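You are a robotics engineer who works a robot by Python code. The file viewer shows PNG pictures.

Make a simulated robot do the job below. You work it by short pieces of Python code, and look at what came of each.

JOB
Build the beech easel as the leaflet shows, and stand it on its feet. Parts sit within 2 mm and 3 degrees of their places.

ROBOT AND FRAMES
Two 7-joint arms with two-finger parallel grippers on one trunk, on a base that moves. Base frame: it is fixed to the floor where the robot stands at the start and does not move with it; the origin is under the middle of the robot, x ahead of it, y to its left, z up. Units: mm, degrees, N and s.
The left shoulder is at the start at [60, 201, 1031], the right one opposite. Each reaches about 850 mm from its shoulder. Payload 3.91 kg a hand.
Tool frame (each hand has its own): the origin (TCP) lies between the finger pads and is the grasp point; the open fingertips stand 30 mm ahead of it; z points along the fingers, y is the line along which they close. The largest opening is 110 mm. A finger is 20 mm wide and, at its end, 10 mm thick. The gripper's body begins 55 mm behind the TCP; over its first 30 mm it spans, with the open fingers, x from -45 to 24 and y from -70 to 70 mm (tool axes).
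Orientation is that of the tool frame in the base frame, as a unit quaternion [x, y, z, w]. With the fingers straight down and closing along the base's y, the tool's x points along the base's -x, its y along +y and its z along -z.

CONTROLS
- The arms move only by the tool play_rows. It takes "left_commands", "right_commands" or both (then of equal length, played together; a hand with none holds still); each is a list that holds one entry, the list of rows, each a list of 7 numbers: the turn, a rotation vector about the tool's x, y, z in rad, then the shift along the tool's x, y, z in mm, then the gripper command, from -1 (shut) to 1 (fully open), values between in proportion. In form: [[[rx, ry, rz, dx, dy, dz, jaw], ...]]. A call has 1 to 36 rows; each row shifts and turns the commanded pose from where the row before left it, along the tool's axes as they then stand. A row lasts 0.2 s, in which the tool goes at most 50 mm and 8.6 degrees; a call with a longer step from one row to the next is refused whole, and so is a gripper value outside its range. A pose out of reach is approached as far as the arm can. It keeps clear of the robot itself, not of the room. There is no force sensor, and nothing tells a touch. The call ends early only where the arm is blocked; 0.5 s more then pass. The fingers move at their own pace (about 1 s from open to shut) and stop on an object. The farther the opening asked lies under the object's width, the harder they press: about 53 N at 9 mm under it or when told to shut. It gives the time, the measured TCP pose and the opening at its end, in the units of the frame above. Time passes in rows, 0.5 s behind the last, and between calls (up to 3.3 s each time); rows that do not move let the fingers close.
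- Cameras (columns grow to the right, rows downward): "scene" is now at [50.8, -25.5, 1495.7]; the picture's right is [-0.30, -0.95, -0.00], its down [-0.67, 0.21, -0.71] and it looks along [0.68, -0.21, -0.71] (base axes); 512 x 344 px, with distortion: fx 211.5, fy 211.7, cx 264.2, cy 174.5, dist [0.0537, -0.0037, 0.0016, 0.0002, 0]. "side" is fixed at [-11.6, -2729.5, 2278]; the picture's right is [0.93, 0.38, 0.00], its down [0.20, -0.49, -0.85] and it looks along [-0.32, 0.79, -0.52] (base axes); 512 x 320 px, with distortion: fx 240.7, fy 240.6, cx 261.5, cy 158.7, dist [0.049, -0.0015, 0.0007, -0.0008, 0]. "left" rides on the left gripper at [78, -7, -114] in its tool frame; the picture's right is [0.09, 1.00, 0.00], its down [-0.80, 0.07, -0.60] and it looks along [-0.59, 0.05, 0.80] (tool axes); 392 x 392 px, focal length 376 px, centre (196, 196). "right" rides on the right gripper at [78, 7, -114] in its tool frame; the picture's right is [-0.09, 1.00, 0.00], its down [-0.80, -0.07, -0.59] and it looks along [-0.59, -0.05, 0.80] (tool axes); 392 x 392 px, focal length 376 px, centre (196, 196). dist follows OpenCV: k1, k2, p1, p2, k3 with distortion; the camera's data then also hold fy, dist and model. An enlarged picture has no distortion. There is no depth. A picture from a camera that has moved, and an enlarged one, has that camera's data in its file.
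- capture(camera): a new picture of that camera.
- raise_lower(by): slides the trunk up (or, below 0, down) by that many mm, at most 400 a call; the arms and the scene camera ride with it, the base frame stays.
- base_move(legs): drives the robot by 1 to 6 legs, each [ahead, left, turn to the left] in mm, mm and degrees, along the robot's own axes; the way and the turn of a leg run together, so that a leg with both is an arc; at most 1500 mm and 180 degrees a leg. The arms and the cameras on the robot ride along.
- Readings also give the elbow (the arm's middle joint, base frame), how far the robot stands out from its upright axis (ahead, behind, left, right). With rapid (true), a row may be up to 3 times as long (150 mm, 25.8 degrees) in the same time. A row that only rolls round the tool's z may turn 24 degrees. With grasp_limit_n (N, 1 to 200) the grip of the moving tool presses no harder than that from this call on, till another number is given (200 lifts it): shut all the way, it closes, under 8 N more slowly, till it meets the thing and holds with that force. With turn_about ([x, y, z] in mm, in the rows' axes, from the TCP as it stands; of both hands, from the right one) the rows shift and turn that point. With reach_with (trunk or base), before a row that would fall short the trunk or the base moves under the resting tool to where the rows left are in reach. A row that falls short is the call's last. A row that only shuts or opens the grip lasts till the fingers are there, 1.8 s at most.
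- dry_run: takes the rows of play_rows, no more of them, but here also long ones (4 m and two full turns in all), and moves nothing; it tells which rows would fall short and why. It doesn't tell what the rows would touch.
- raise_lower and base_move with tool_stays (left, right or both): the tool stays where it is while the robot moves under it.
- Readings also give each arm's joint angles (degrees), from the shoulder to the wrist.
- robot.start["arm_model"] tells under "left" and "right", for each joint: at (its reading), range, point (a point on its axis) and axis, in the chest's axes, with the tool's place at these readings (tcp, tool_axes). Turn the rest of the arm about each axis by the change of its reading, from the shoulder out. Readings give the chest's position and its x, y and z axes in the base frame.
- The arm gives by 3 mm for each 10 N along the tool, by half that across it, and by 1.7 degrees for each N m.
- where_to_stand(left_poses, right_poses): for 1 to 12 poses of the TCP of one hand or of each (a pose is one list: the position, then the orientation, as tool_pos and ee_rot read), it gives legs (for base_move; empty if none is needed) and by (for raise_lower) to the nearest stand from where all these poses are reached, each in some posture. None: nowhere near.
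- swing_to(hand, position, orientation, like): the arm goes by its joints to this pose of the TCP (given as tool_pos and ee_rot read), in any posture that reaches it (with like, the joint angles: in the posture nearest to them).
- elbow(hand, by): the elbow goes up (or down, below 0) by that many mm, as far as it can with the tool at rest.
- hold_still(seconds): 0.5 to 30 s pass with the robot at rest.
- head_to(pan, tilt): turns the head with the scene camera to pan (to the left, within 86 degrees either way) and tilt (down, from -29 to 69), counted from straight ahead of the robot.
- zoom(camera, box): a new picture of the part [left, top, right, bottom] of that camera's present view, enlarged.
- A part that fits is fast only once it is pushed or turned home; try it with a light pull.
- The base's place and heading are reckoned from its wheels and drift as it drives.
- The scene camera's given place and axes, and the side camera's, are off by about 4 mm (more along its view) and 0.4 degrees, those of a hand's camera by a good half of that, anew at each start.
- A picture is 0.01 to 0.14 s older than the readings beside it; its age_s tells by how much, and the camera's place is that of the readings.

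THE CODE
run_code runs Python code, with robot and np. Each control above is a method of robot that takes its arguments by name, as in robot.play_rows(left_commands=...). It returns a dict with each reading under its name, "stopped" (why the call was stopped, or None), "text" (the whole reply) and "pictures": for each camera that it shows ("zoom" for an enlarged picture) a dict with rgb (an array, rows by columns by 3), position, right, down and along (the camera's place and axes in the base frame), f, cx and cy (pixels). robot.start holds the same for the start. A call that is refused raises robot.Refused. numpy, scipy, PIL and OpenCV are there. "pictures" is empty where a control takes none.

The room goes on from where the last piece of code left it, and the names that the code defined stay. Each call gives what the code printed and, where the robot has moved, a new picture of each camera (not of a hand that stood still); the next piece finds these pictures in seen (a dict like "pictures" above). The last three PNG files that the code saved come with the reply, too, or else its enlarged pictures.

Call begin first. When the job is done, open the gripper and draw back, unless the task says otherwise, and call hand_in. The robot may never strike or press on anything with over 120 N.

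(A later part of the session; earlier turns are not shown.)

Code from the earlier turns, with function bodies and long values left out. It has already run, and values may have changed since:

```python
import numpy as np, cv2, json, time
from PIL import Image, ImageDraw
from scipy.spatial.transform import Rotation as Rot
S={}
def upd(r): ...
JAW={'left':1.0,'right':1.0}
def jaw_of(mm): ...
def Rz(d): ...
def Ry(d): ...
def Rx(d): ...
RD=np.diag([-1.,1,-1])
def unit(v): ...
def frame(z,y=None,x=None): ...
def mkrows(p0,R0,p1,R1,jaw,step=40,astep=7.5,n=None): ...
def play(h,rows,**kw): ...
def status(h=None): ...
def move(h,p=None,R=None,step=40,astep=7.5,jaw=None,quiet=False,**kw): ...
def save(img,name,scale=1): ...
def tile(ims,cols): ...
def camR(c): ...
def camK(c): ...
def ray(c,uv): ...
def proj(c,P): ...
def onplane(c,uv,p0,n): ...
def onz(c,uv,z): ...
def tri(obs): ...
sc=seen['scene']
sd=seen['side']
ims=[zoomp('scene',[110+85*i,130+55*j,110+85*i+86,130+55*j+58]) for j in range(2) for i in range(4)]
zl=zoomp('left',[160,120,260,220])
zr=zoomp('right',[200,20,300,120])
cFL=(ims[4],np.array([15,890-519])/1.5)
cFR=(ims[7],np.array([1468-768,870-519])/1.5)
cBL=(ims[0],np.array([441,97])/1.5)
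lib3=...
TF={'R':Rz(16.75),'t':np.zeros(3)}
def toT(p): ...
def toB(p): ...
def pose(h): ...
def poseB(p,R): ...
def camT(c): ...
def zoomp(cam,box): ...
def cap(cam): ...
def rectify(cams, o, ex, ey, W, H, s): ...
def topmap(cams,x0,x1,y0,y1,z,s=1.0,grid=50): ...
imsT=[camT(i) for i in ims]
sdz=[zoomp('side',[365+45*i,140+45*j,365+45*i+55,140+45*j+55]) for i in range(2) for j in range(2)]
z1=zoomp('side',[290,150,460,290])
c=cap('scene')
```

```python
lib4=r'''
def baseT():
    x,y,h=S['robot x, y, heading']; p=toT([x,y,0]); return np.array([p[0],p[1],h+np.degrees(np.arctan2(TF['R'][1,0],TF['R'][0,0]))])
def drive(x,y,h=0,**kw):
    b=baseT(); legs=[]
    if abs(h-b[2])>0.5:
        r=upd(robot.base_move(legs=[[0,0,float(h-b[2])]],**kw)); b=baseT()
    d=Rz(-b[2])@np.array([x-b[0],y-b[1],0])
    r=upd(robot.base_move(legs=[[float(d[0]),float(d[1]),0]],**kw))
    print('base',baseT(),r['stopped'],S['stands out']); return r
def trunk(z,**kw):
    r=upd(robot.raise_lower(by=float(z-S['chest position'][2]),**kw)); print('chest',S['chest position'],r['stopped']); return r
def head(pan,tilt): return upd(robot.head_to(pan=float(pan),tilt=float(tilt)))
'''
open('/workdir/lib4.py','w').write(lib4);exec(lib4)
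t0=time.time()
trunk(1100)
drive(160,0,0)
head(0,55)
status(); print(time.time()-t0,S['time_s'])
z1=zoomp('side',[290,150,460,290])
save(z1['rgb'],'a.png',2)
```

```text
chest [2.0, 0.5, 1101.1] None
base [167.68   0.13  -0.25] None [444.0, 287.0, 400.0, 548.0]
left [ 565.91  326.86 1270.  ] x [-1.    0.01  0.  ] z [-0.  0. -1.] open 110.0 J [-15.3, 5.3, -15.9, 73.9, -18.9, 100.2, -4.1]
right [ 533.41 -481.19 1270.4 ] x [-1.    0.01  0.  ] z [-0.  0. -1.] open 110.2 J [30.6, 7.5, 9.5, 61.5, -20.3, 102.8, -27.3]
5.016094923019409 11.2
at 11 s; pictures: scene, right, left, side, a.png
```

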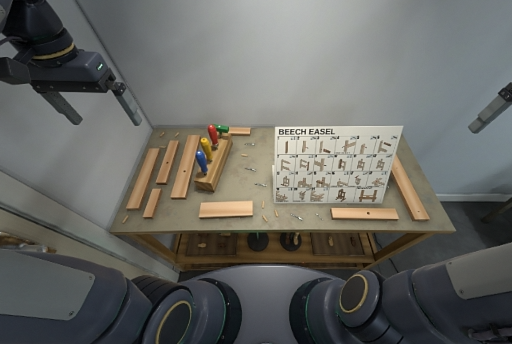

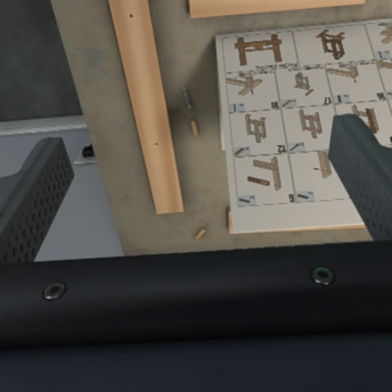

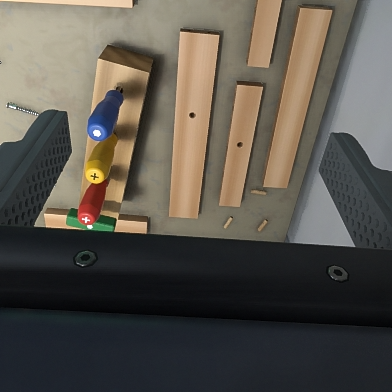

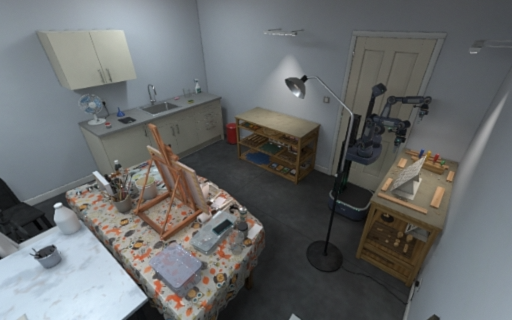

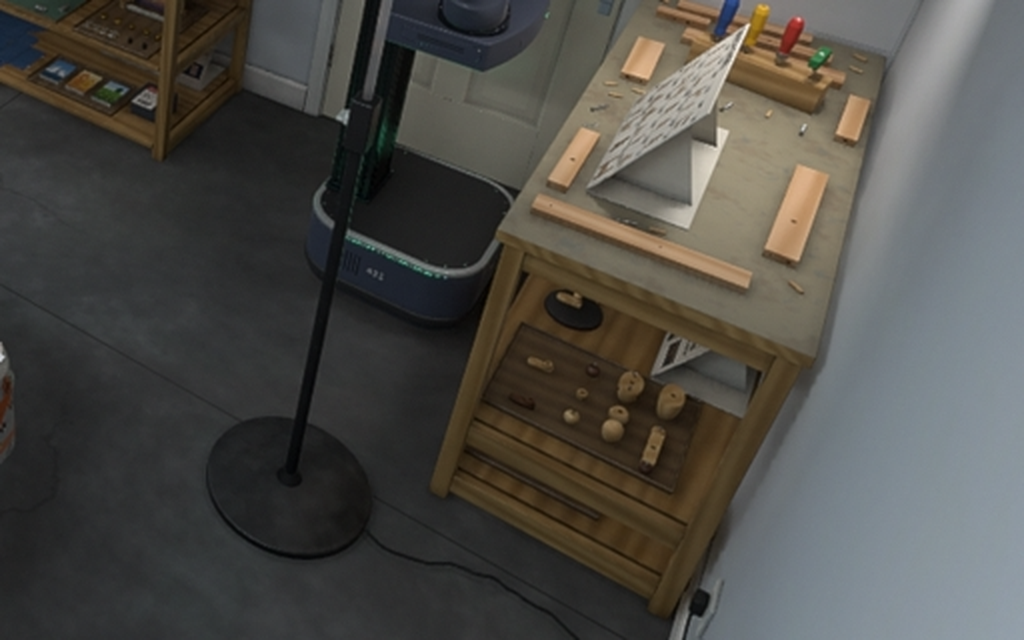

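```python
AM=robot.start['arm_model']
json.dump(AM,open('/workdir/am.json','w'))
lib5=r'''
from scipy.optimize import least_squares
AM=json.load(open('/workdir/am.json'))
_AM={h:{k:np.array(v,float) for k,v in AM[h].items()} for h in AM}
def _rot(a,t):
    K=np.array([[0,-a[2],a[1]],[a[2],0,-a[0]],[-a[1],a[0],0]]); return np.eye(3)+np.sin(t)*K+(1-np.cos(t))*K@K
def chest():
    return toT(S['chest position']), TF['R']@np.array(S['chest axes'],float).T
def fk(h,q,ch=None):
    m=_AM[h]; cp,cR=ch if ch is not None else chest()
    R=cR.copy();t=cp.copy();pts=[];axs=[]
    for i in range(7):
        a=m['axis'][i]/np.linalg.norm(m['axis'][i]);p=m['point'][i]
        pts.append(R@p+t);axs.append(R@a)
        Ri=_rot(a,np.radians(q[i]-m['at'][i]))
        t=t+R@(p-Ri@p);R=R@Ri
    return R@m['tcp']+t,R@m['tool_axes'].T,np.array(pts),np.array(axs)
def ik(h,p,R,q0,ch=None,it=60,mid=0.0):
    q=np.array(q0,float);rg=_AM[h]['range'];lo=rg[:,0]+3;hi=rg[:,1]-3
    for k in range(it):
        pp,RR,pts,axs=fk(h,q,ch)
        e=np.r_[p-pp,Rot.from_matrix(R@RR.T).as_rotvec()*200]
        if np.linalg.norm(e)<0.3 and (mid==0 or k>25):break
        J=np.vstack([np.cross(axs,pp-pts).T,axs.T*200])
        free=np.ones(7)
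        for _ in range(2):
            Jf=J*free
            Ji=Jf.T@np.linalg.inv(Jf@Jf.T+100*np.eye(6))
            dq=Ji@e
            if mid and k<25:
                g=-((q-(lo+hi)/2)/((hi-lo)/2))**3*mid
                dq+=(np.eye(7)-Ji@Jf)@(g*free)
            dq=np.degrees(dq); 
            bad=((q+dq>hi)&(q>=hi-1e-6))|((q+dq<lo)&(q<=lo+1e-6))
            if not bad.any():break
            free[bad]=0
        m=np.abs(dq).max()
        if m>15:dq*=15/m
        q=np.clip(q+dq,lo,hi)
    return q,np.linalg.norm(e)
def qnow(h): return np.array(S[h+'_joint angles'],float)
'''
open('/workdir/lib5.py','w').write(lib5);exec(lib5)
for h in ['left','right']:
    p,R,pts,ax=fk(h,qnow(h)); print(p,pose(h)[0],pts[3],toT(S[h+'_elbow'])); print(np.linalg.norm(pts[3]-pts[1]),np.linalg.norm(pts[5]-pts[3]),np.linalg.norm(pts[5]-p))
def scan(cam,box,n,m):
    l,t,r,b=box;w=(r-l)/n;hh=(b-t)/m
    return [zoomp(cam,[l+i*w-2,t+j*hh-2,l+(i+1)*w+2,t+(j+1)*hh+2]) for j in range(m) for i in range(n)]
move('right',[520,-255,1260],RD@Ry(8))
c=cap('right')
L0=np.array([744,-41.5,1066]);Ld=unit([595-744,0,795-1066])
save(rectify([c],L0+[0,20,0]-Ld*20,[0,-1,0],Ld,920,700,0.5),'a.png')
```

```text
[ 565.47  327.39 1270.14] [ 565.91  326.86 1270.  ] [ 258.93  307.44 1419.68] [ 257.76  308.05 1420.7 ]
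337.960459920681 311.9778098868466 205.00064205057475
[ 532.91 -479.62 1271.87] [ 533.41 -481.19 1270.4 ] [ 263.17 -339.05 1408.08] [ 260.45 -340.38 1408.8 ]
337.9398898241108 311.9837330160856 205.0007456173314
right at [ 521.  -255.7 1258.9] err [ 1.  -0.7 -1.1] ang 0.17 open 110.2
at 13 s; pictures: scene, right, side, a.png
```

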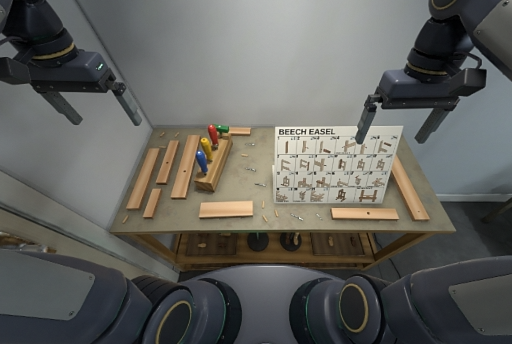

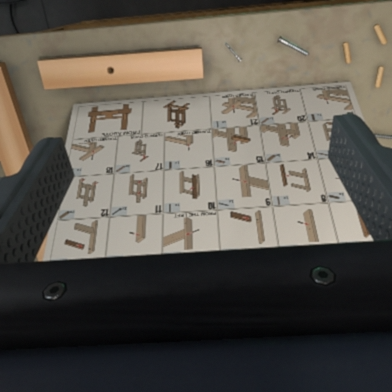

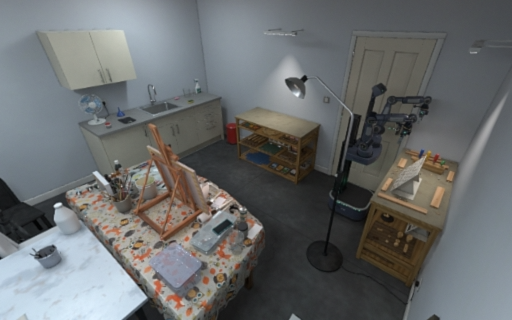

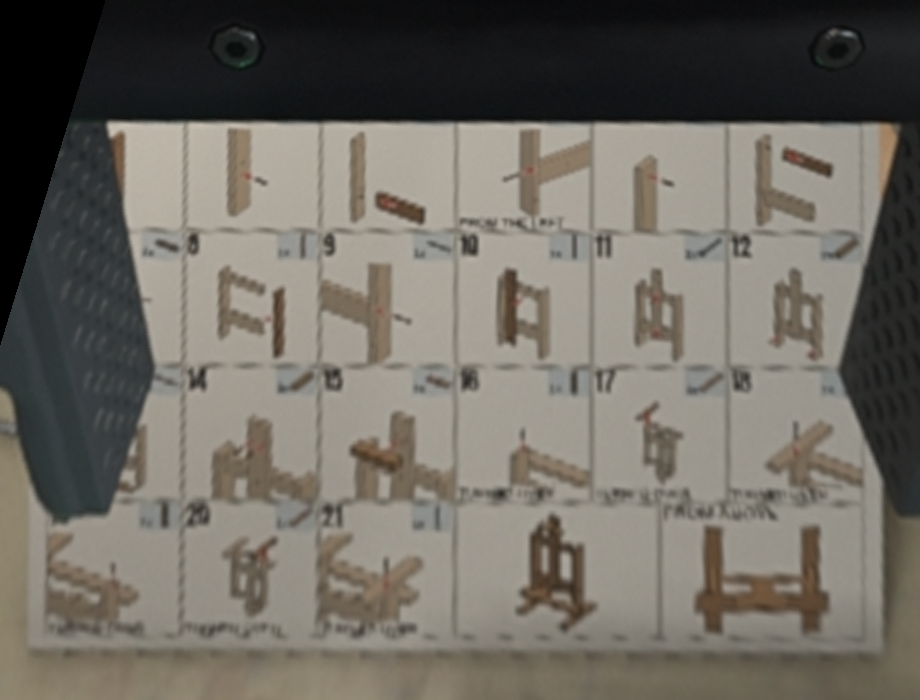

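```python
def zoomat(cam,c,P,half,ar=1):
    uv=proj(c,P); return zoomp(cam,[uv[0]-half,uv[1]-half*ar,uv[0]+half,uv[1]+half*ar])
def panel(c,i,j,w=68):
    o=L0+[0,20,0]-Ld*20+np.array([0,-1,0])*(23+68*i)+Ld*(47+68*j)
    cs=[o,o+[0,-w,0],o+Ld*68,o+Ld*68+[0,-w,0]]
    uv=proj(c,cs);lo=uv.min(0)-3;hi=uv.max(0)+3
    z=zoomp('right',[*np.maximum(lo,0),*np.minimum(hi,392)])
    return rectify([z],o,[0,-1,0],Ld,int(w/0.17),400,0.17)
PN={}
move('right',[520,-170,1230],RD@Ry(-8))
c=cap('right')
for j in range(4):
    for i in range(3): PN[i,j]=panel(c,i,j)
move('right',[520,-340,1230],RD@Ry(-8))
c=cap('right')
for j in range(4):
    for i in range(3,6): PN[i,j]=panel(c,i,j)
save(tile([PN[i,j] for j in (0,1) for i in range(6)],4),'a.png')
save(tile([PN[i,j] for j in (2,3) for i in range(6)][:9]+[PN[3,3],PN[4,3],PN[5,3]],4),'b.png')
```

```text
right at [ 519.84 -169.27 1232.1 ] err [-0.16  0.73  2.1 ] ang 0.40 open 110.2
right at [ 516.22 -338.38 1230.3 ] err [-3.78  1.62  0.3 ] ang 0.17 open 110.2
at 17 s; pictures: scene, right, side, a.png, b.png
```

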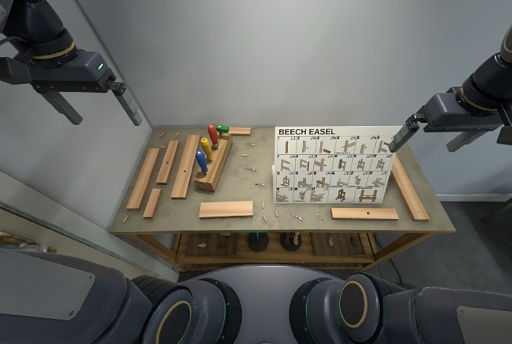

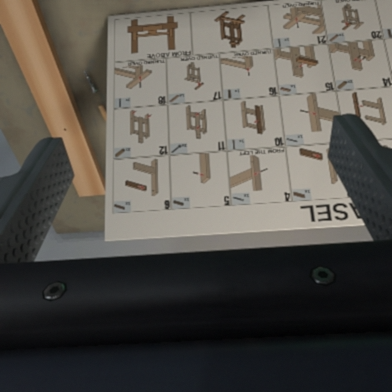

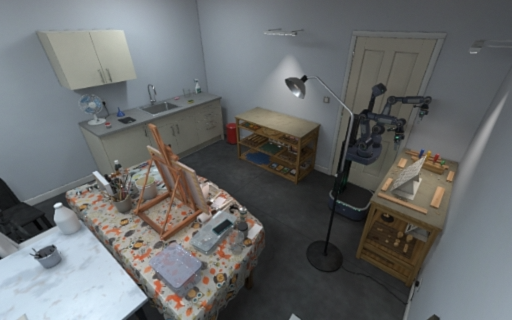

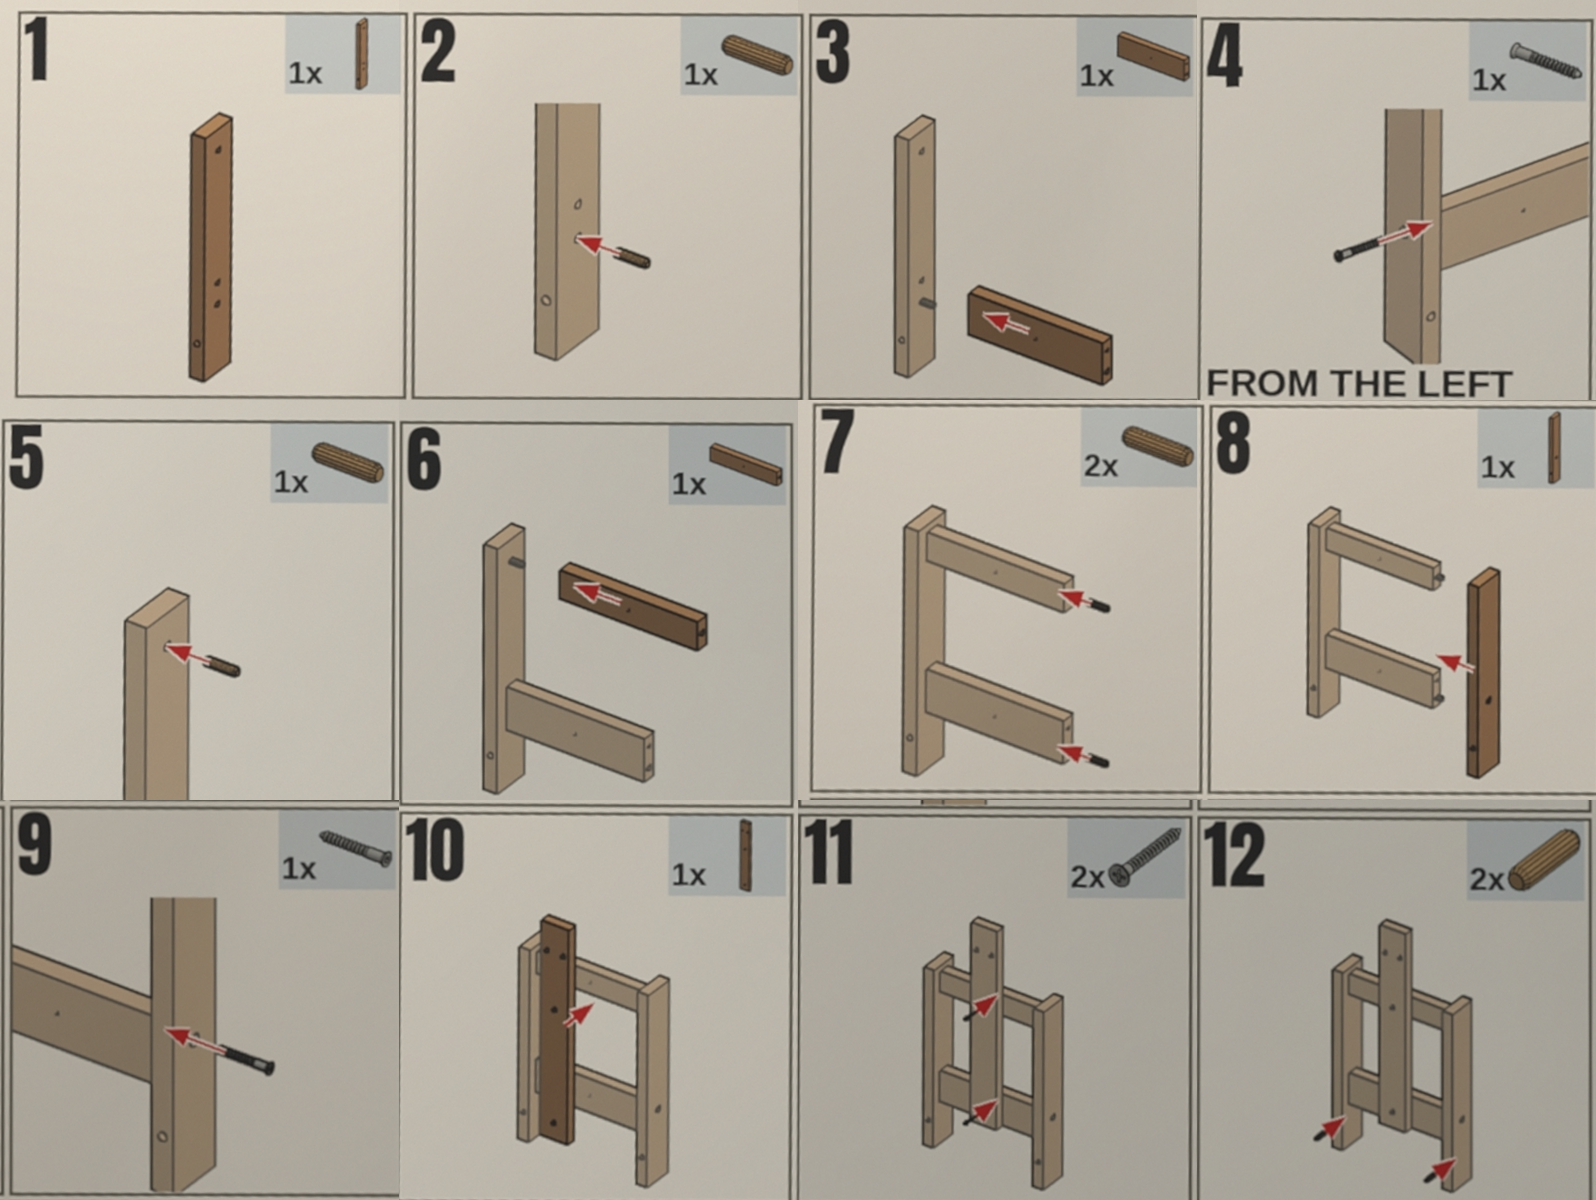

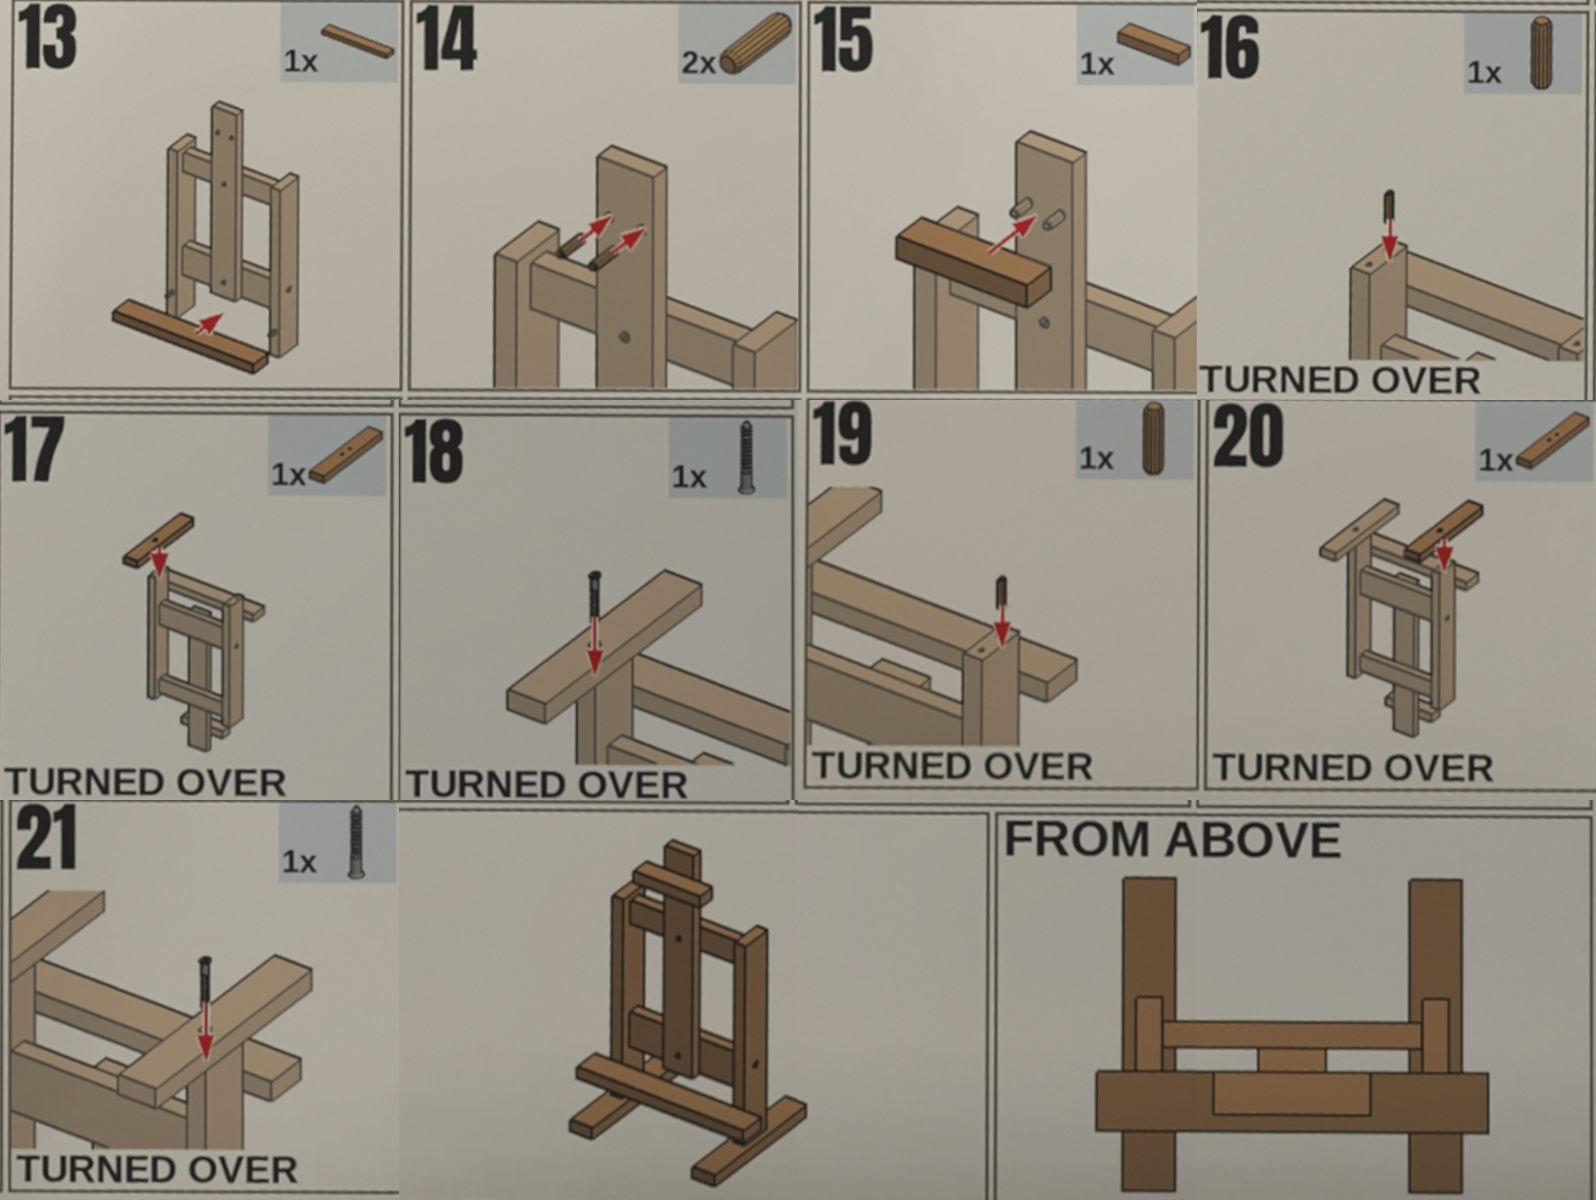

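```python
def camintool(h,c):
    p,R=pose(h); return R.T@(c['position']-p), R.T@camR(c)
r=move('right',[520,-100,1150],RD)
for i in range(8):
    t0=time.time()
    d=[0,0,0,0,0,0] if i<3 else ([0,0,0,0,2,0] if i<6 else [0,0,0,0,-3,0])
    r=play('right',[d+[1]])
    c=camT(r['pictures']['right']) if 'right' in r['pictures'] else None
    t1=time.time()
    p,R=pose('right'); a,b=camintool('right',c)
    print(p,S['right_ee_rot'],c['position'],a,Rot.from_matrix(b).as_rotvec(degrees=True),S['chest position'],S['time_s'],'%.2f'%(t1-t0),list(r['pictures']))
for i in range(3):
    r=upd(robot.hold_still(seconds=0.5)); t0=time.time();c=cap('right');print(pose('right')[0],c['position'],S['time_s'],time.time()-t0)
print(robot.capture(camera='right')['text'])
```

```text
right at [ 521.78 -102.16 1147.5 ] err [ 1.78 -2.16 -2.5 ] ang 0.37 open 110.2
Traceback (most recent call last):
  File "code11", line 11, in <module>
    p,R=pose('right'); a,b=camintool('right',c)
                           ~~~~~~~~~^^^^^^^^^^^
  File "code11", line 3, in camintool
    p,R=pose(h); return R.T@(c['position']-p), R.T@camR(c)
                             ~^^^^^^^^^^^^
TypeError: 'NoneType' object is not subscriptable
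at 19 s; pictures: scene, right, side
```

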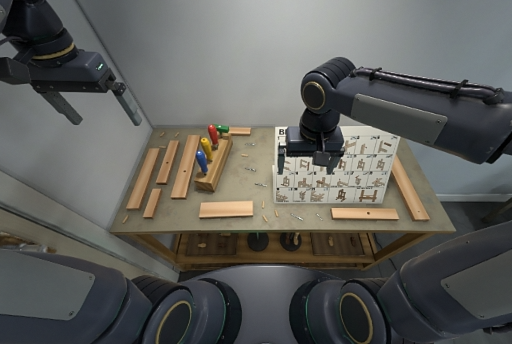

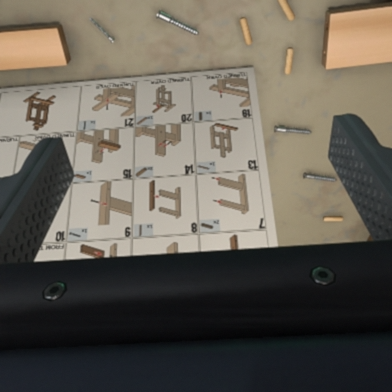

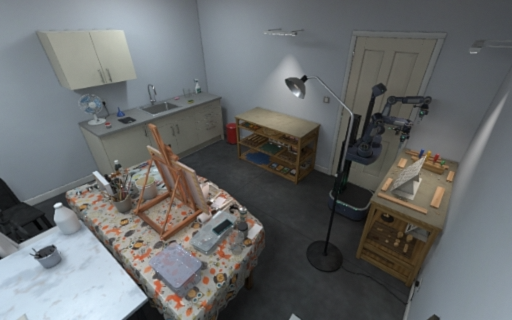

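```python
for i in range(9):
    t0=time.time()
    d=[0,0,0,0,0,0] if i<3 else ([0,0,0,0,2,0] if i<6 else [0,0,0,0,-3,0])
    r=play('right',[d+[1]])
    t1=time.time()
    c=cap('right')
    p,R=pose('right'); a,b=camintool('right',c)
    print(p,S['right_ee_rot'],c['position'],a,Rot.from_matrix(b).as_rotvec(degrees=True),S['chest position'],S['time_s'],'%.2f'%(t1-t0))
for i in range(3):
    r=upd(robot.hold_still(seconds=0.5)); t0=time.time();c=cap('right');print(pose('right')[0],c['position'],S['time_s'],time.time()-t0)
print(robot.capture(camera='right')['text'])
```

```text
[ 521.8  -102.57 1147.8 ] [0.145, 0.989, 0.001, 0.003] [ 444.21  -96.68 1263.4 ] [  76.93    6.31 -116.02] [-27.51 -29.96  91.55] [160.2, -50.2, 1101.5] 19.7 0.37
[ 521.77 -102.48 1147.7 ] [0.145, 0.989, 0.001, 0.003] [ 444.21  -96.68 1263.4 ] [  76.9     6.22 -116.12] [-27.51 -29.96  91.54] [160.2, -50.2, 1101.5] 20.0 0.44
[ 521.77 -102.48 1147.7 ] [0.145, 0.989, 0.001, 0.003] [ 444.21  -96.68 1263.4 ] [  76.9     6.22 -116.12] [-27.5  -29.96  91.54] [160.2, -50.2, 1101.5] 20.3 0.40
[ 522.23 -100.88 1148.9 ] [0.145, 0.989, 0.001, 0.003] [ 444.21  -94.59 1262.2 ] [  77.37    6.7  -113.72] [-27.44 -30.    91.58] [160.2, -50.2, 1101.5] 21.1 0.79
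[ 522.41  -98.   1149.6 ] [0.145, 0.989, 0.001, 0.003] [ 445.31  -92.7  1263.9 ] [  76.45    5.72 -114.72] [-27.43 -30.11  91.59] [160.3, -50.2, 1101.5] 21.6 0.61
[ 523.23  -95.87 1150.5 ] [0.145, 0.989, 0.001, 0.003] [ 443.8   -89.08 1263.1 ] [  78.78    7.21 -113.03] [-27.66 -30.07  91.51] [160.3, -50.2, 1101.5] 22.3 0.84
[ 523.23  -97.96 1150.8 ] [0.145, 0.989, 0.001, 0.003] [ 443.96  -92.37 1264.2 ] [  78.63    6.01 -113.83] [-27.58 -30.02  91.66] [160.1, -50.2, 1101.5] 22.8 0.51
[ 521.76 -102.79 1149.6 ] [0.145, 0.989, 0.002, 0.003] [ 444.03  -95.38 1263.  ] [  77.12    8.05 -113.78] [-27.47 -29.97  91.58] [160.1, -50.3, 1101.5] 23.4 0.59
[ 523.76 -104.91 1150.2 ] [0.145, 0.989, 0.002, 0.003] [ 443.09  -99.21 1263.4 ] [  80.05    6.34 -113.6 ] [-27.49 -30.09  91.6 ] [160.1, -50.3, 1101.5] 23.8 0.50
[ 523.82 -104.78 1150.1 ] [ 443.16  -99.09 1263.3 ] 24.3 0.5960202217102051
[ 523.92 -104.75 1150.1 ] [ 443.13  -98.99 1263.3 ] 24.8 0.5863420963287354
[ 523.92 -104.75 1150.1 ] [ 443.16  -99.09 1263.3 ] 25.3 0.5608530044555664
taken
at 25 s; pictures: scene, side
```

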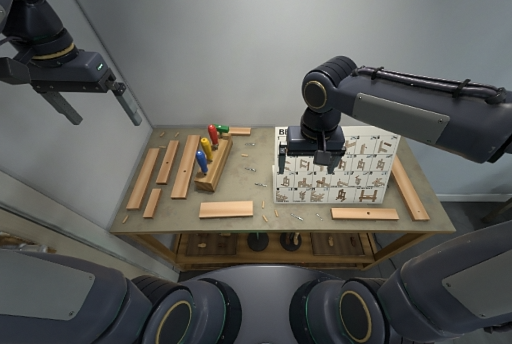

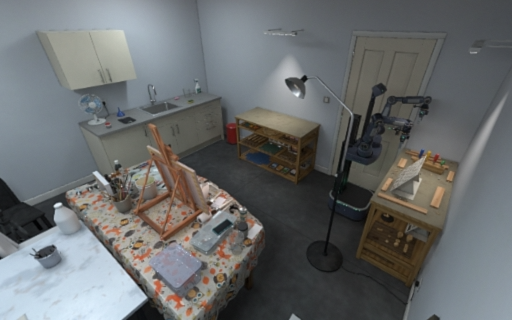

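```python
def gray(c): return cv2.cvtColor(np.ascontiguousarray(c['rgb']),cv2.COLOR_RGB2GRAY).astype(np.float32)
box=[130,90,230,190]
z0=zoomp('right',box); g0=gray(z0)
Ln=unit(np.cross([0,-1,0],Ld))
P=onplane(z0,[196,196],L0,Ln); dist=np.linalg.norm(P-z0['position']); mmpp=dist/z0['f'];print(dist,mmpp)
win=cv2.createHanningWindow(g0.shape[::-1],cv2.CV_32F)
cum=np.zeros(3)
t0=time.time()
for d in [(0,.5,0),(0,.5,0),(0,1,0),(0,-.5,0),(0,-.5,0),(0,-1,0),(0,-2,0),(0,2,0),(.5,0,0),(.5,0,0),(-1,0,0),(0,0,1),(0,0,-1),(0,20,0),(0,-20,0),(0,-20,0),(0,20,0),(20,0,0),(-20,0,0),(0,0,-30),(0,0,30),(0,0,0),(0,0,0)]:
    play('right',[[0,0,0,*d,1]]); cum+=d
    z=zoomp('right',box)
    (sx,sy),resp=cv2.phaseCorrelate(g0.copy(),gray(z),win)
    uv=np.array([196,196.]); Pp=P-pose('right')[1]@cum; ex=proj(z0,Pp)-uv
    print(cum,'meas %.2f %.2f'%(sx*mmpp,sy*mmpp),'exp',ex*mmpp,'%.2f'%resp,pose('right')[0],fk('right',qnow('right'))[0],S['right_joint angles'])
print(time.time()-t0)
```

```text
430.48551172211666 0.2917161426591561
[0.  0.5 0. ] meas -0.00 -0.02 exp [-0.5   0.04] 0.93 [ 523.92 -104.75 1150.1 ] [ 520.8  -104.83 1151.15] [-2.2, 12.0, 33.8, 103.9, -23.1, 79.1, 42.8]
[0. 1. 0.] meas -0.42 0.10 exp [-1.01  0.08] 0.97 [ 523.13 -104.57 1149.4 ] [ 521.14 -104.18 1150.83] [-2.3, 12.1, 33.8, 103.9, -23.2, 79.0, 42.9]
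[0. 2. 0.] meas -1.95 0.05 exp [-2.01  0.16] 0.93 [ 523.01 -101.06 1149.5 ] [ 521.48 -102.87 1151.19] [-2.5, 12.3, 33.8, 103.7, -23.2, 79.1, 43.2]
[0.  1.5 0. ] meas -2.00 -0.01 exp [-1.51  0.12] 0.92 [ 522.99 -100.96 1149.6 ] [ 521.72 -103.13 1151.18] [-2.5, 12.3, 33.8, 103.7, -23.3, 79.1, 43.1]
[0. 1. 0.] meas -0.80 0.56 exp [-1.01  0.08] 0.92 [ 521.99 -104.6  1149.1 ] [ 520.71 -103.44 1151.01] [-2.4, 12.1, 33.8, 103.9, -23.1, 79.0, 42.9]
[0. 0. 0.] meas -0.10 0.60 exp [0. 0.] 0.96 [ 522.51 -104.24 1148.4 ] [ 520.67 -103.97 1150.83] [-2.3, 12.0, 33.8, 104.0, -23.1, 78.9, 42.8]
[ 0. -2.  0.] meas 1.76 0.09 exp [ 2.01 -0.16] 0.95 [ 522.21 -106.   1150.2 ] [ 521.11 -106.49 1151.07] [-2.0, 11.8, 33.7, 104.0, -23.1, 79.0, 42.5]
[0. 0. 0.] meas -0.34 0.08 exp [0. 0.] 0.95 [ 521.82 -104.03 1150.1 ] [ 521.33 -104.64 1150.63] [-2.3, 12.1, 33.7, 103.9, -23.2, 79.0, 42.8]
[0.5 0.  0. ] meas -0.40 0.14 exp [0.06 0.45] 0.97 [ 521.82 -104.03 1150.1 ] [ 521.08 -104.38 1150.63] [-2.3, 12.1, 33.7, 103.9, -23.1, 79.0, 42.8]
[1. 0. 0.] meas -0.80 0.30 exp [0.12 0.9 ] 0.93 [ 522.02 -103.65 1149.6 ] [ 521.15 -103.97 1150.31] [-2.4, 12.2, 33.7, 103.9, -23.2, 79.0, 42.9]
[0. 0. 0.] meas -0.85 0.35 exp [0. 0.] 0.94 [ 522.22 -104.32 1148.2 ] [ 521.41 -103.73 1150.32] [-2.4, 12.2, 33.7, 103.9, -23.2, 78.9, 42.9]
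[0. 0. 1.] meas -0.34 0.51 exp [-0.03  0.48] 0.95 [ 522.37 -104.8  1147.7 ] [ 521.37 -104.26 1150.14] [-2.3, 12.1, 33.7, 104.0, -23.2, 78.8, 42.8]
[0. 0. 0.] meas -0.19 0.46 exp [0. 0.] 0.94 [ 523.78 -103.96 1149.5 ] [ 521.37 -104.26 1150.14] [-2.3, 12.1, 33.7, 104.0, -23.2, 78.8, 42.8]
[ 0. 20.  0.] meas -19.40 1.56 exp [-20.07   1.6 ] 0.52 [ 521.98  -84.45 1148.5 ] [ 521.28  -85.48 1149.1 ] [-5.0, 14.6, 34.3, 102.7, -24.0, 79.3, 46.5]
[0. 0. 0.] meas 0.03 0.34 exp [0. 0.] 0.93 [ 522.15 -105.81 1148.9 ] [ 520.27 -105.31 1149.66] [-2.4, 11.9, 33.4, 104.0, -23.0, 78.9, 42.6]
[  0. -20.   0.] meas 19.44 -1.25 exp [20.16 -1.63] 0.51 [ 522.57 -123.85 1149.7 ] [ 520.07 -123.68 1149.86] [-0.1, 9.7, 32.4, 104.9, -22.3, 78.7, 38.8]
[0. 0. 0.] meas 0.38 -1.17 exp [0. 0.] 0.93 [ 523.05 -104.28 1150.1 ] [ 521.04 -104.9  1151.4 ] [-2.8, 12.0, 33.2, 103.6, -23.1, 79.3, 42.6]
[20.  0.  0.] meas 2.60 16.58 exp [ 2.22 17.55] 0.66 [ 502.66 -104.57 1151.7 ] [ 502.19 -104.5  1151.59] [-2.9, 8.9, 33.7, 106.9, -21.3, 78.6, 43.0]
[0. 0. 0.] meas 0.55 0.64 exp [0. 0.] 0.93 [ 522.84 -104.97 1149.5 ] [ 520.98 -104.36 1151.29] [-2.9, 11.8, 33.0, 103.9, -22.9, 79.1, 42.6]
[  0.   0. -30.] meas 1.99 -15.07 exp [  0.98 -13.64] 0.12 [ 523.2  -105.49 1181.1 ] [ 522.42 -104.19 1181.86] [-3.9, 10.9, 33.5, 99.2, -21.9, 84.4, 41.7]
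[0. 0. 0.] meas 0.83 -0.67 exp [0. 0.] 0.94 [ 523.2  -106.54 1149.6 ] [ 522.61 -104.72 1151.21] [-3.2, 11.9, 32.5, 103.7, -22.9, 79.1, 42.3]
[0. 0. 0.] meas 1.07 -0.81 exp [0. 0.] 0.95 [ 523.04 -106.69 1149.9 ] [ 522.49 -104.92 1151.73] [-3.2, 11.8, 32.5, 103.7, -22.9, 79.1, 42.3]
[0. 0. 0.] meas 0.96 -0.99 exp [0. 0.] 0.92 [ 523.13 -106.66 1150.  ] [ 522.49 -104.92 1151.74] [-3.2, 11.8, 32.5, 103.7, -22.9, 79.1, 42.3]
29.079082489013672
at 37 s; pictures: scene, side, 140_zoom.png, 142_zoom.png, 144_zoom.png
```

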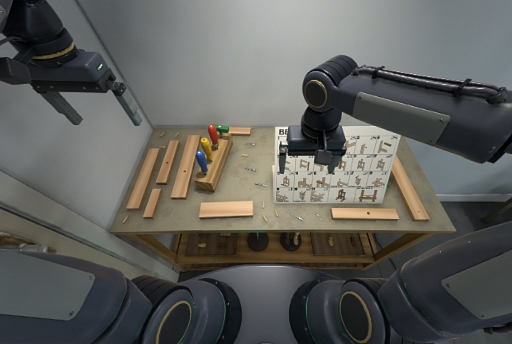

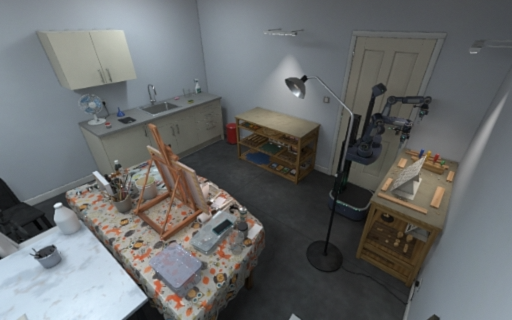

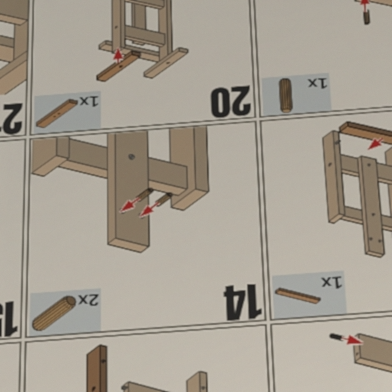

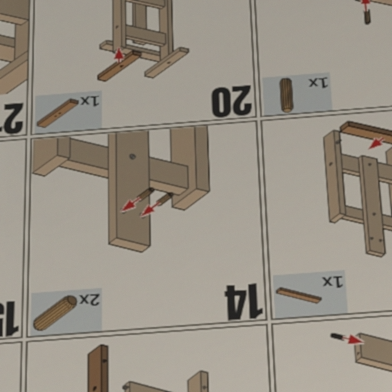

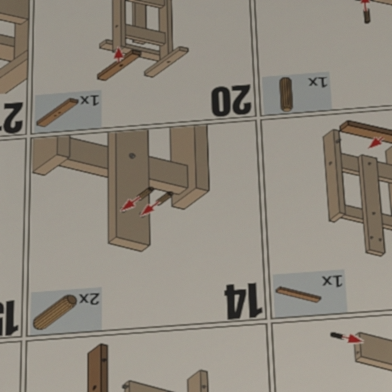

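```python
lib6=r'''
CMD={}
LOG=[]
def logit(h,c=None):
    LOG.append(dict(h=h,q=qnow(h),ch=chest(),pose=pose(h),cmd=CMD.get(h),cam=None if c is None else (c['position'],camR(c)),t=S['time_s']))
def rerr(A,B): return np.degrees(Rot.from_matrix(A@B.T).as_rotvec())
def swing(h,p,R,like=None):
    pb=poseB(p,R); kw={} if like is None else {'like':[float(x) for x in like]}
    r=upd(robot.swing_to(hand=h,position=pb[:3],orientation=pb[3:],**kw))
    CMD[h]=(np.array(p,float),R.copy())
    if r['stopped']: print('STOPPED',r['stopped'])
    pp,RR=pose(h); print('swing',h,'err',pp-p,rerr(RR,R),'J',qnow(h),'elbow',toT(S[h+'_elbow']))
    return r
def applyrows(p,R,rows):
    p=p.copy();R=R.copy()
    for r in rows:
        p=p+R@np.array(r[3:6]);R=R@Rot.from_rotvec(r[:3]).as_matrix()
    u,s,vt=np.linalg.svd(R)
    return p,u@vt
class Halt(Exception): pass
def play(h,rows,**kw):
    r=None
    for i in range(0,len(rows),36):
        r=upd(robot.play_rows(**{h+'_commands':[rows[i:i+36]]},**kw))
        S['last']=r['text']
        if r['stopped']:
            CMD[h]=pose(h)
            raise Halt('%s stopped: %s at %s'%(h,r['stopped'],pose(h)[0]))
        CMD[h]=applyrows(*CMD[h],rows[i:i+36])
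    return r
def dev(h):
    p,R=pose(h); return p-CMD[h][0], rerr(R,CMD[h][1])
def move(h,p=None,R=None,step=40,astep=7.5,jaw=None,quiet=False,settle=0,**kw):
    p0,R0=CMD[h]
    if p is None:p=p0
    if R is None:R=R0
    if jaw is not None: JAW[h]=jaw_of(jaw)
    r=play(h,mkrows(p0,R0,p,R,JAW[h],step,astep)+[[0,0,0,0,0,0,JAW[h]]]*settle,**kw)
    e,a=dev(h)
    if not quiet or np.linalg.norm(e)>4.5 or np.linalg.norm(a)>1.5: print(h,'cmd',CMD[h][0],'err',e,'ang',a,'open',S[h+'_opening'])
    return r
def rel(h,d,**kw): return move(h,CMD[h][0]+np.array(d,float),**kw)
def grip(h,mm,force=None):
    JAW[h]=jaw_of(mm); kw={} if force is None else {'grasp_limit_n':force}
    play(h,[[0,0,0,0,0,0,JAW[h]]],**kw); print(h,'opening',S[h+'_opening']); return S[h+'_opening']
'''
open('/workdir/lib6.py','w').write(lib6);exec(lib6)
r=swing('right',[520,-100,1160],RD,qnow('right'))
print(r['text'])
r=swing('left',[560,300,1250],RD,qnow('left'))
rows=mkrows(*CMD['right'],[520,-260,1200],Rz(30)@RD,1)
print(robot.dry_run(right_commands=[rows]))
move('right',[520,-260,1200],Rz(30)@RD)
move('right',settle=3)
move('right',[520,-100,1160],RD,step=10)
move('right',settle=3)
```

```text
swing right err [ 0.51 -1.39  1.2 ] [ 0.15 -0.21 -0.05] J [ -4.2  11.6  33.  102.4 -22.4  80.9  43. ] elbow [ 289.71 -311.31 1413.8 ]
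time_s: 38.1
left_tool_pos: [636.6, 151.1, 1270.1]
left_ee_rot: [0.149, 0.989, 0.0, -0.001]
left_opening: 110.0
left_joint angles: [-15.3, 5.3, -15.9, 73.9, -18.9, 100.2, -4.1]
left_elbow: [337.0, 218.6, 1419.2]
right_tool_pos: [469.2, -247.1, 1161.2]
right_ee_rot: [0.146, 0.989, 0.001, 0.002]
right_opening: 110.2
right_joint angles: [-4.2, 11.6, 33.0, 102.4, -22.4, 80.9, 43.0]
right_elbow: [187.7, -381.6, 1413.8]
trunk travel left (down, up): [-545.0, 45.0]
robot x, y, heading: [160.4, -48.2, -17.0]
stands out: [443.0, 287.0, 401.0, 385.0]
chest position: [161.1, -49.8, 1101.0]
chest axes: [[0.956, -0.2935, -0.0013], [0.2935, 0.956, -0.0004], [0.0014, 0.0, 1.0]]
head pan, tilt: [-0.1, 55.0]
swing left err [-0.03  0.11 -0.1 ] [-0.02  0.11 -0.39] J [-17.6   3.8 -14.1  80.7 -19.3  96.6   1.4] elbow [ 250.33  310.52 1420.3 ]
{'stopped': None, 'text': 'every row is in reach', 'every row is in reach': '', 'pictures': {}}
right cmd [ 520. -260. 1200.] err [-2.72  0.68 -0.5 ] ang [-0.05  0.11 -0.04] open 110.2
right cmd [ 520. -260. 1200.] err [-2.46  0.86 -0.2 ] ang [-0.05  0.11 -0.04] open 110.2
right cmd [ 520. -100. 1160.] err [-1.56  1.64 -1.  ] ang [-0.1  -0.13 -0.05] open 110.2
right cmd [ 520. -100. 1160.] err [-1.14  1.98 -1.5 ] ang [-0.02  0.11  0.07] open 110.2
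at 48 s; pictures: scene, right, left, side
```

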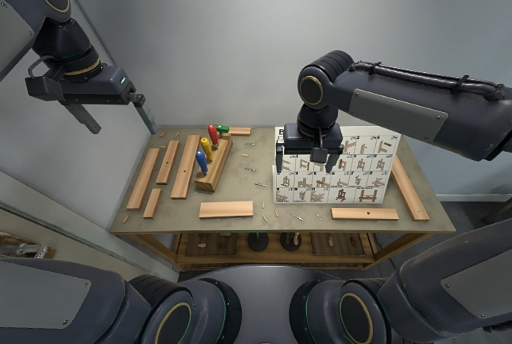

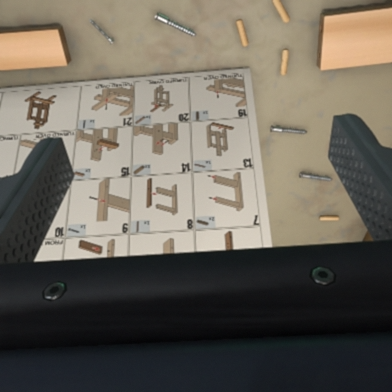

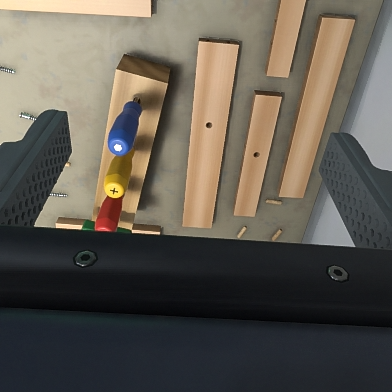

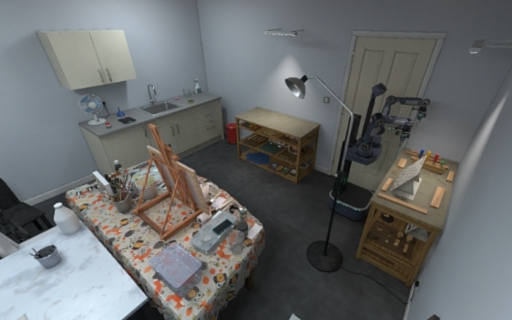

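```python
move('right',[520,-60,1150],frame([0,1,0],y=[1,0,0]))
status('right')
head(0,45)
c=cap('scene'); p,R=pose('right')
z=zoomat('scene',c,p-R[:,2]*110,75,0.67)
def toolgrid(z,p,R,a,b,off=np.zeros(3)):
    o=rectify([z],p+R@off+R[:,a]*-130+R[:,b]*-290,R[:,a],R[:,b],520,680,0.5)
    im=Image.fromarray(o);d=ImageDraw.Draw(im,'RGBA')
    for u in range(-120,131,20): d.line([((u+130)*2,0),((u+130)*2,680)],fill=(0,255,255,60));d.text(((u+130)*2,0),str(u))
    for v in range(-280,51,20): d.line([(0,(v+290)*2),(520,(v+290)*2)],fill=(0,255,255,60));d.text((0,(v+290)*2),str(v))
    return np.array(im)
z=zoomat('scene',c,p-R[:,2]*110,95,0.67)
los=unit(p-c['position']);print(los)
move('right',None,frame([0,1,0],y=[los[0],0,los[2]]))
p,R=pose('right');z=zoomat('scene',c,p-R[:,2]*110,95,0.67);A=toolgrid(z,p,R,0,2)
move('right',None,frame([0,1,0],x=[-los[0],0,-los[2]]))
p,R=pose('right');z=zoomat('scene',c,p-R[:,2]*110,95,0.67);B=toolgrid(z,p,R,1,2)
grip('right',8)
z=zoomat('scene',c,p-R[:,2]*110,95,0.67);C=toolgrid(z,p,R,1,2)
save(tile([A,B,C],3),'a.png')
```

```text
right cmd [ 520.  -60. 1150.] err [ 1.95  0.29 -0.8 ] ang [ 0.01  0.29 -0.09] open 110.2
right [ 521.95  -59.71 1149.2 ] x [ 0.01 -0.    1.  ] z [0. 1. 0.] open 110.2 J [29.4, 21.2, 25.3, 124.3, 67.3, 70.6, 39.9]
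[ 0.58 -0.11 -0.81]
right cmd [ 520.  -60. 1150.] err [-0.63  0.56 -2.1 ] ang [ 0.01 -0.02  0.08] open 110.2
right cmd [ 520.  -60. 1150.] err [ 0.32 -0.51 -0.3 ] ang [-0.19  0.29  0.02] open 110.2
right opening 9.0
at 59 s; pictures: scene, right, side, a.png
```

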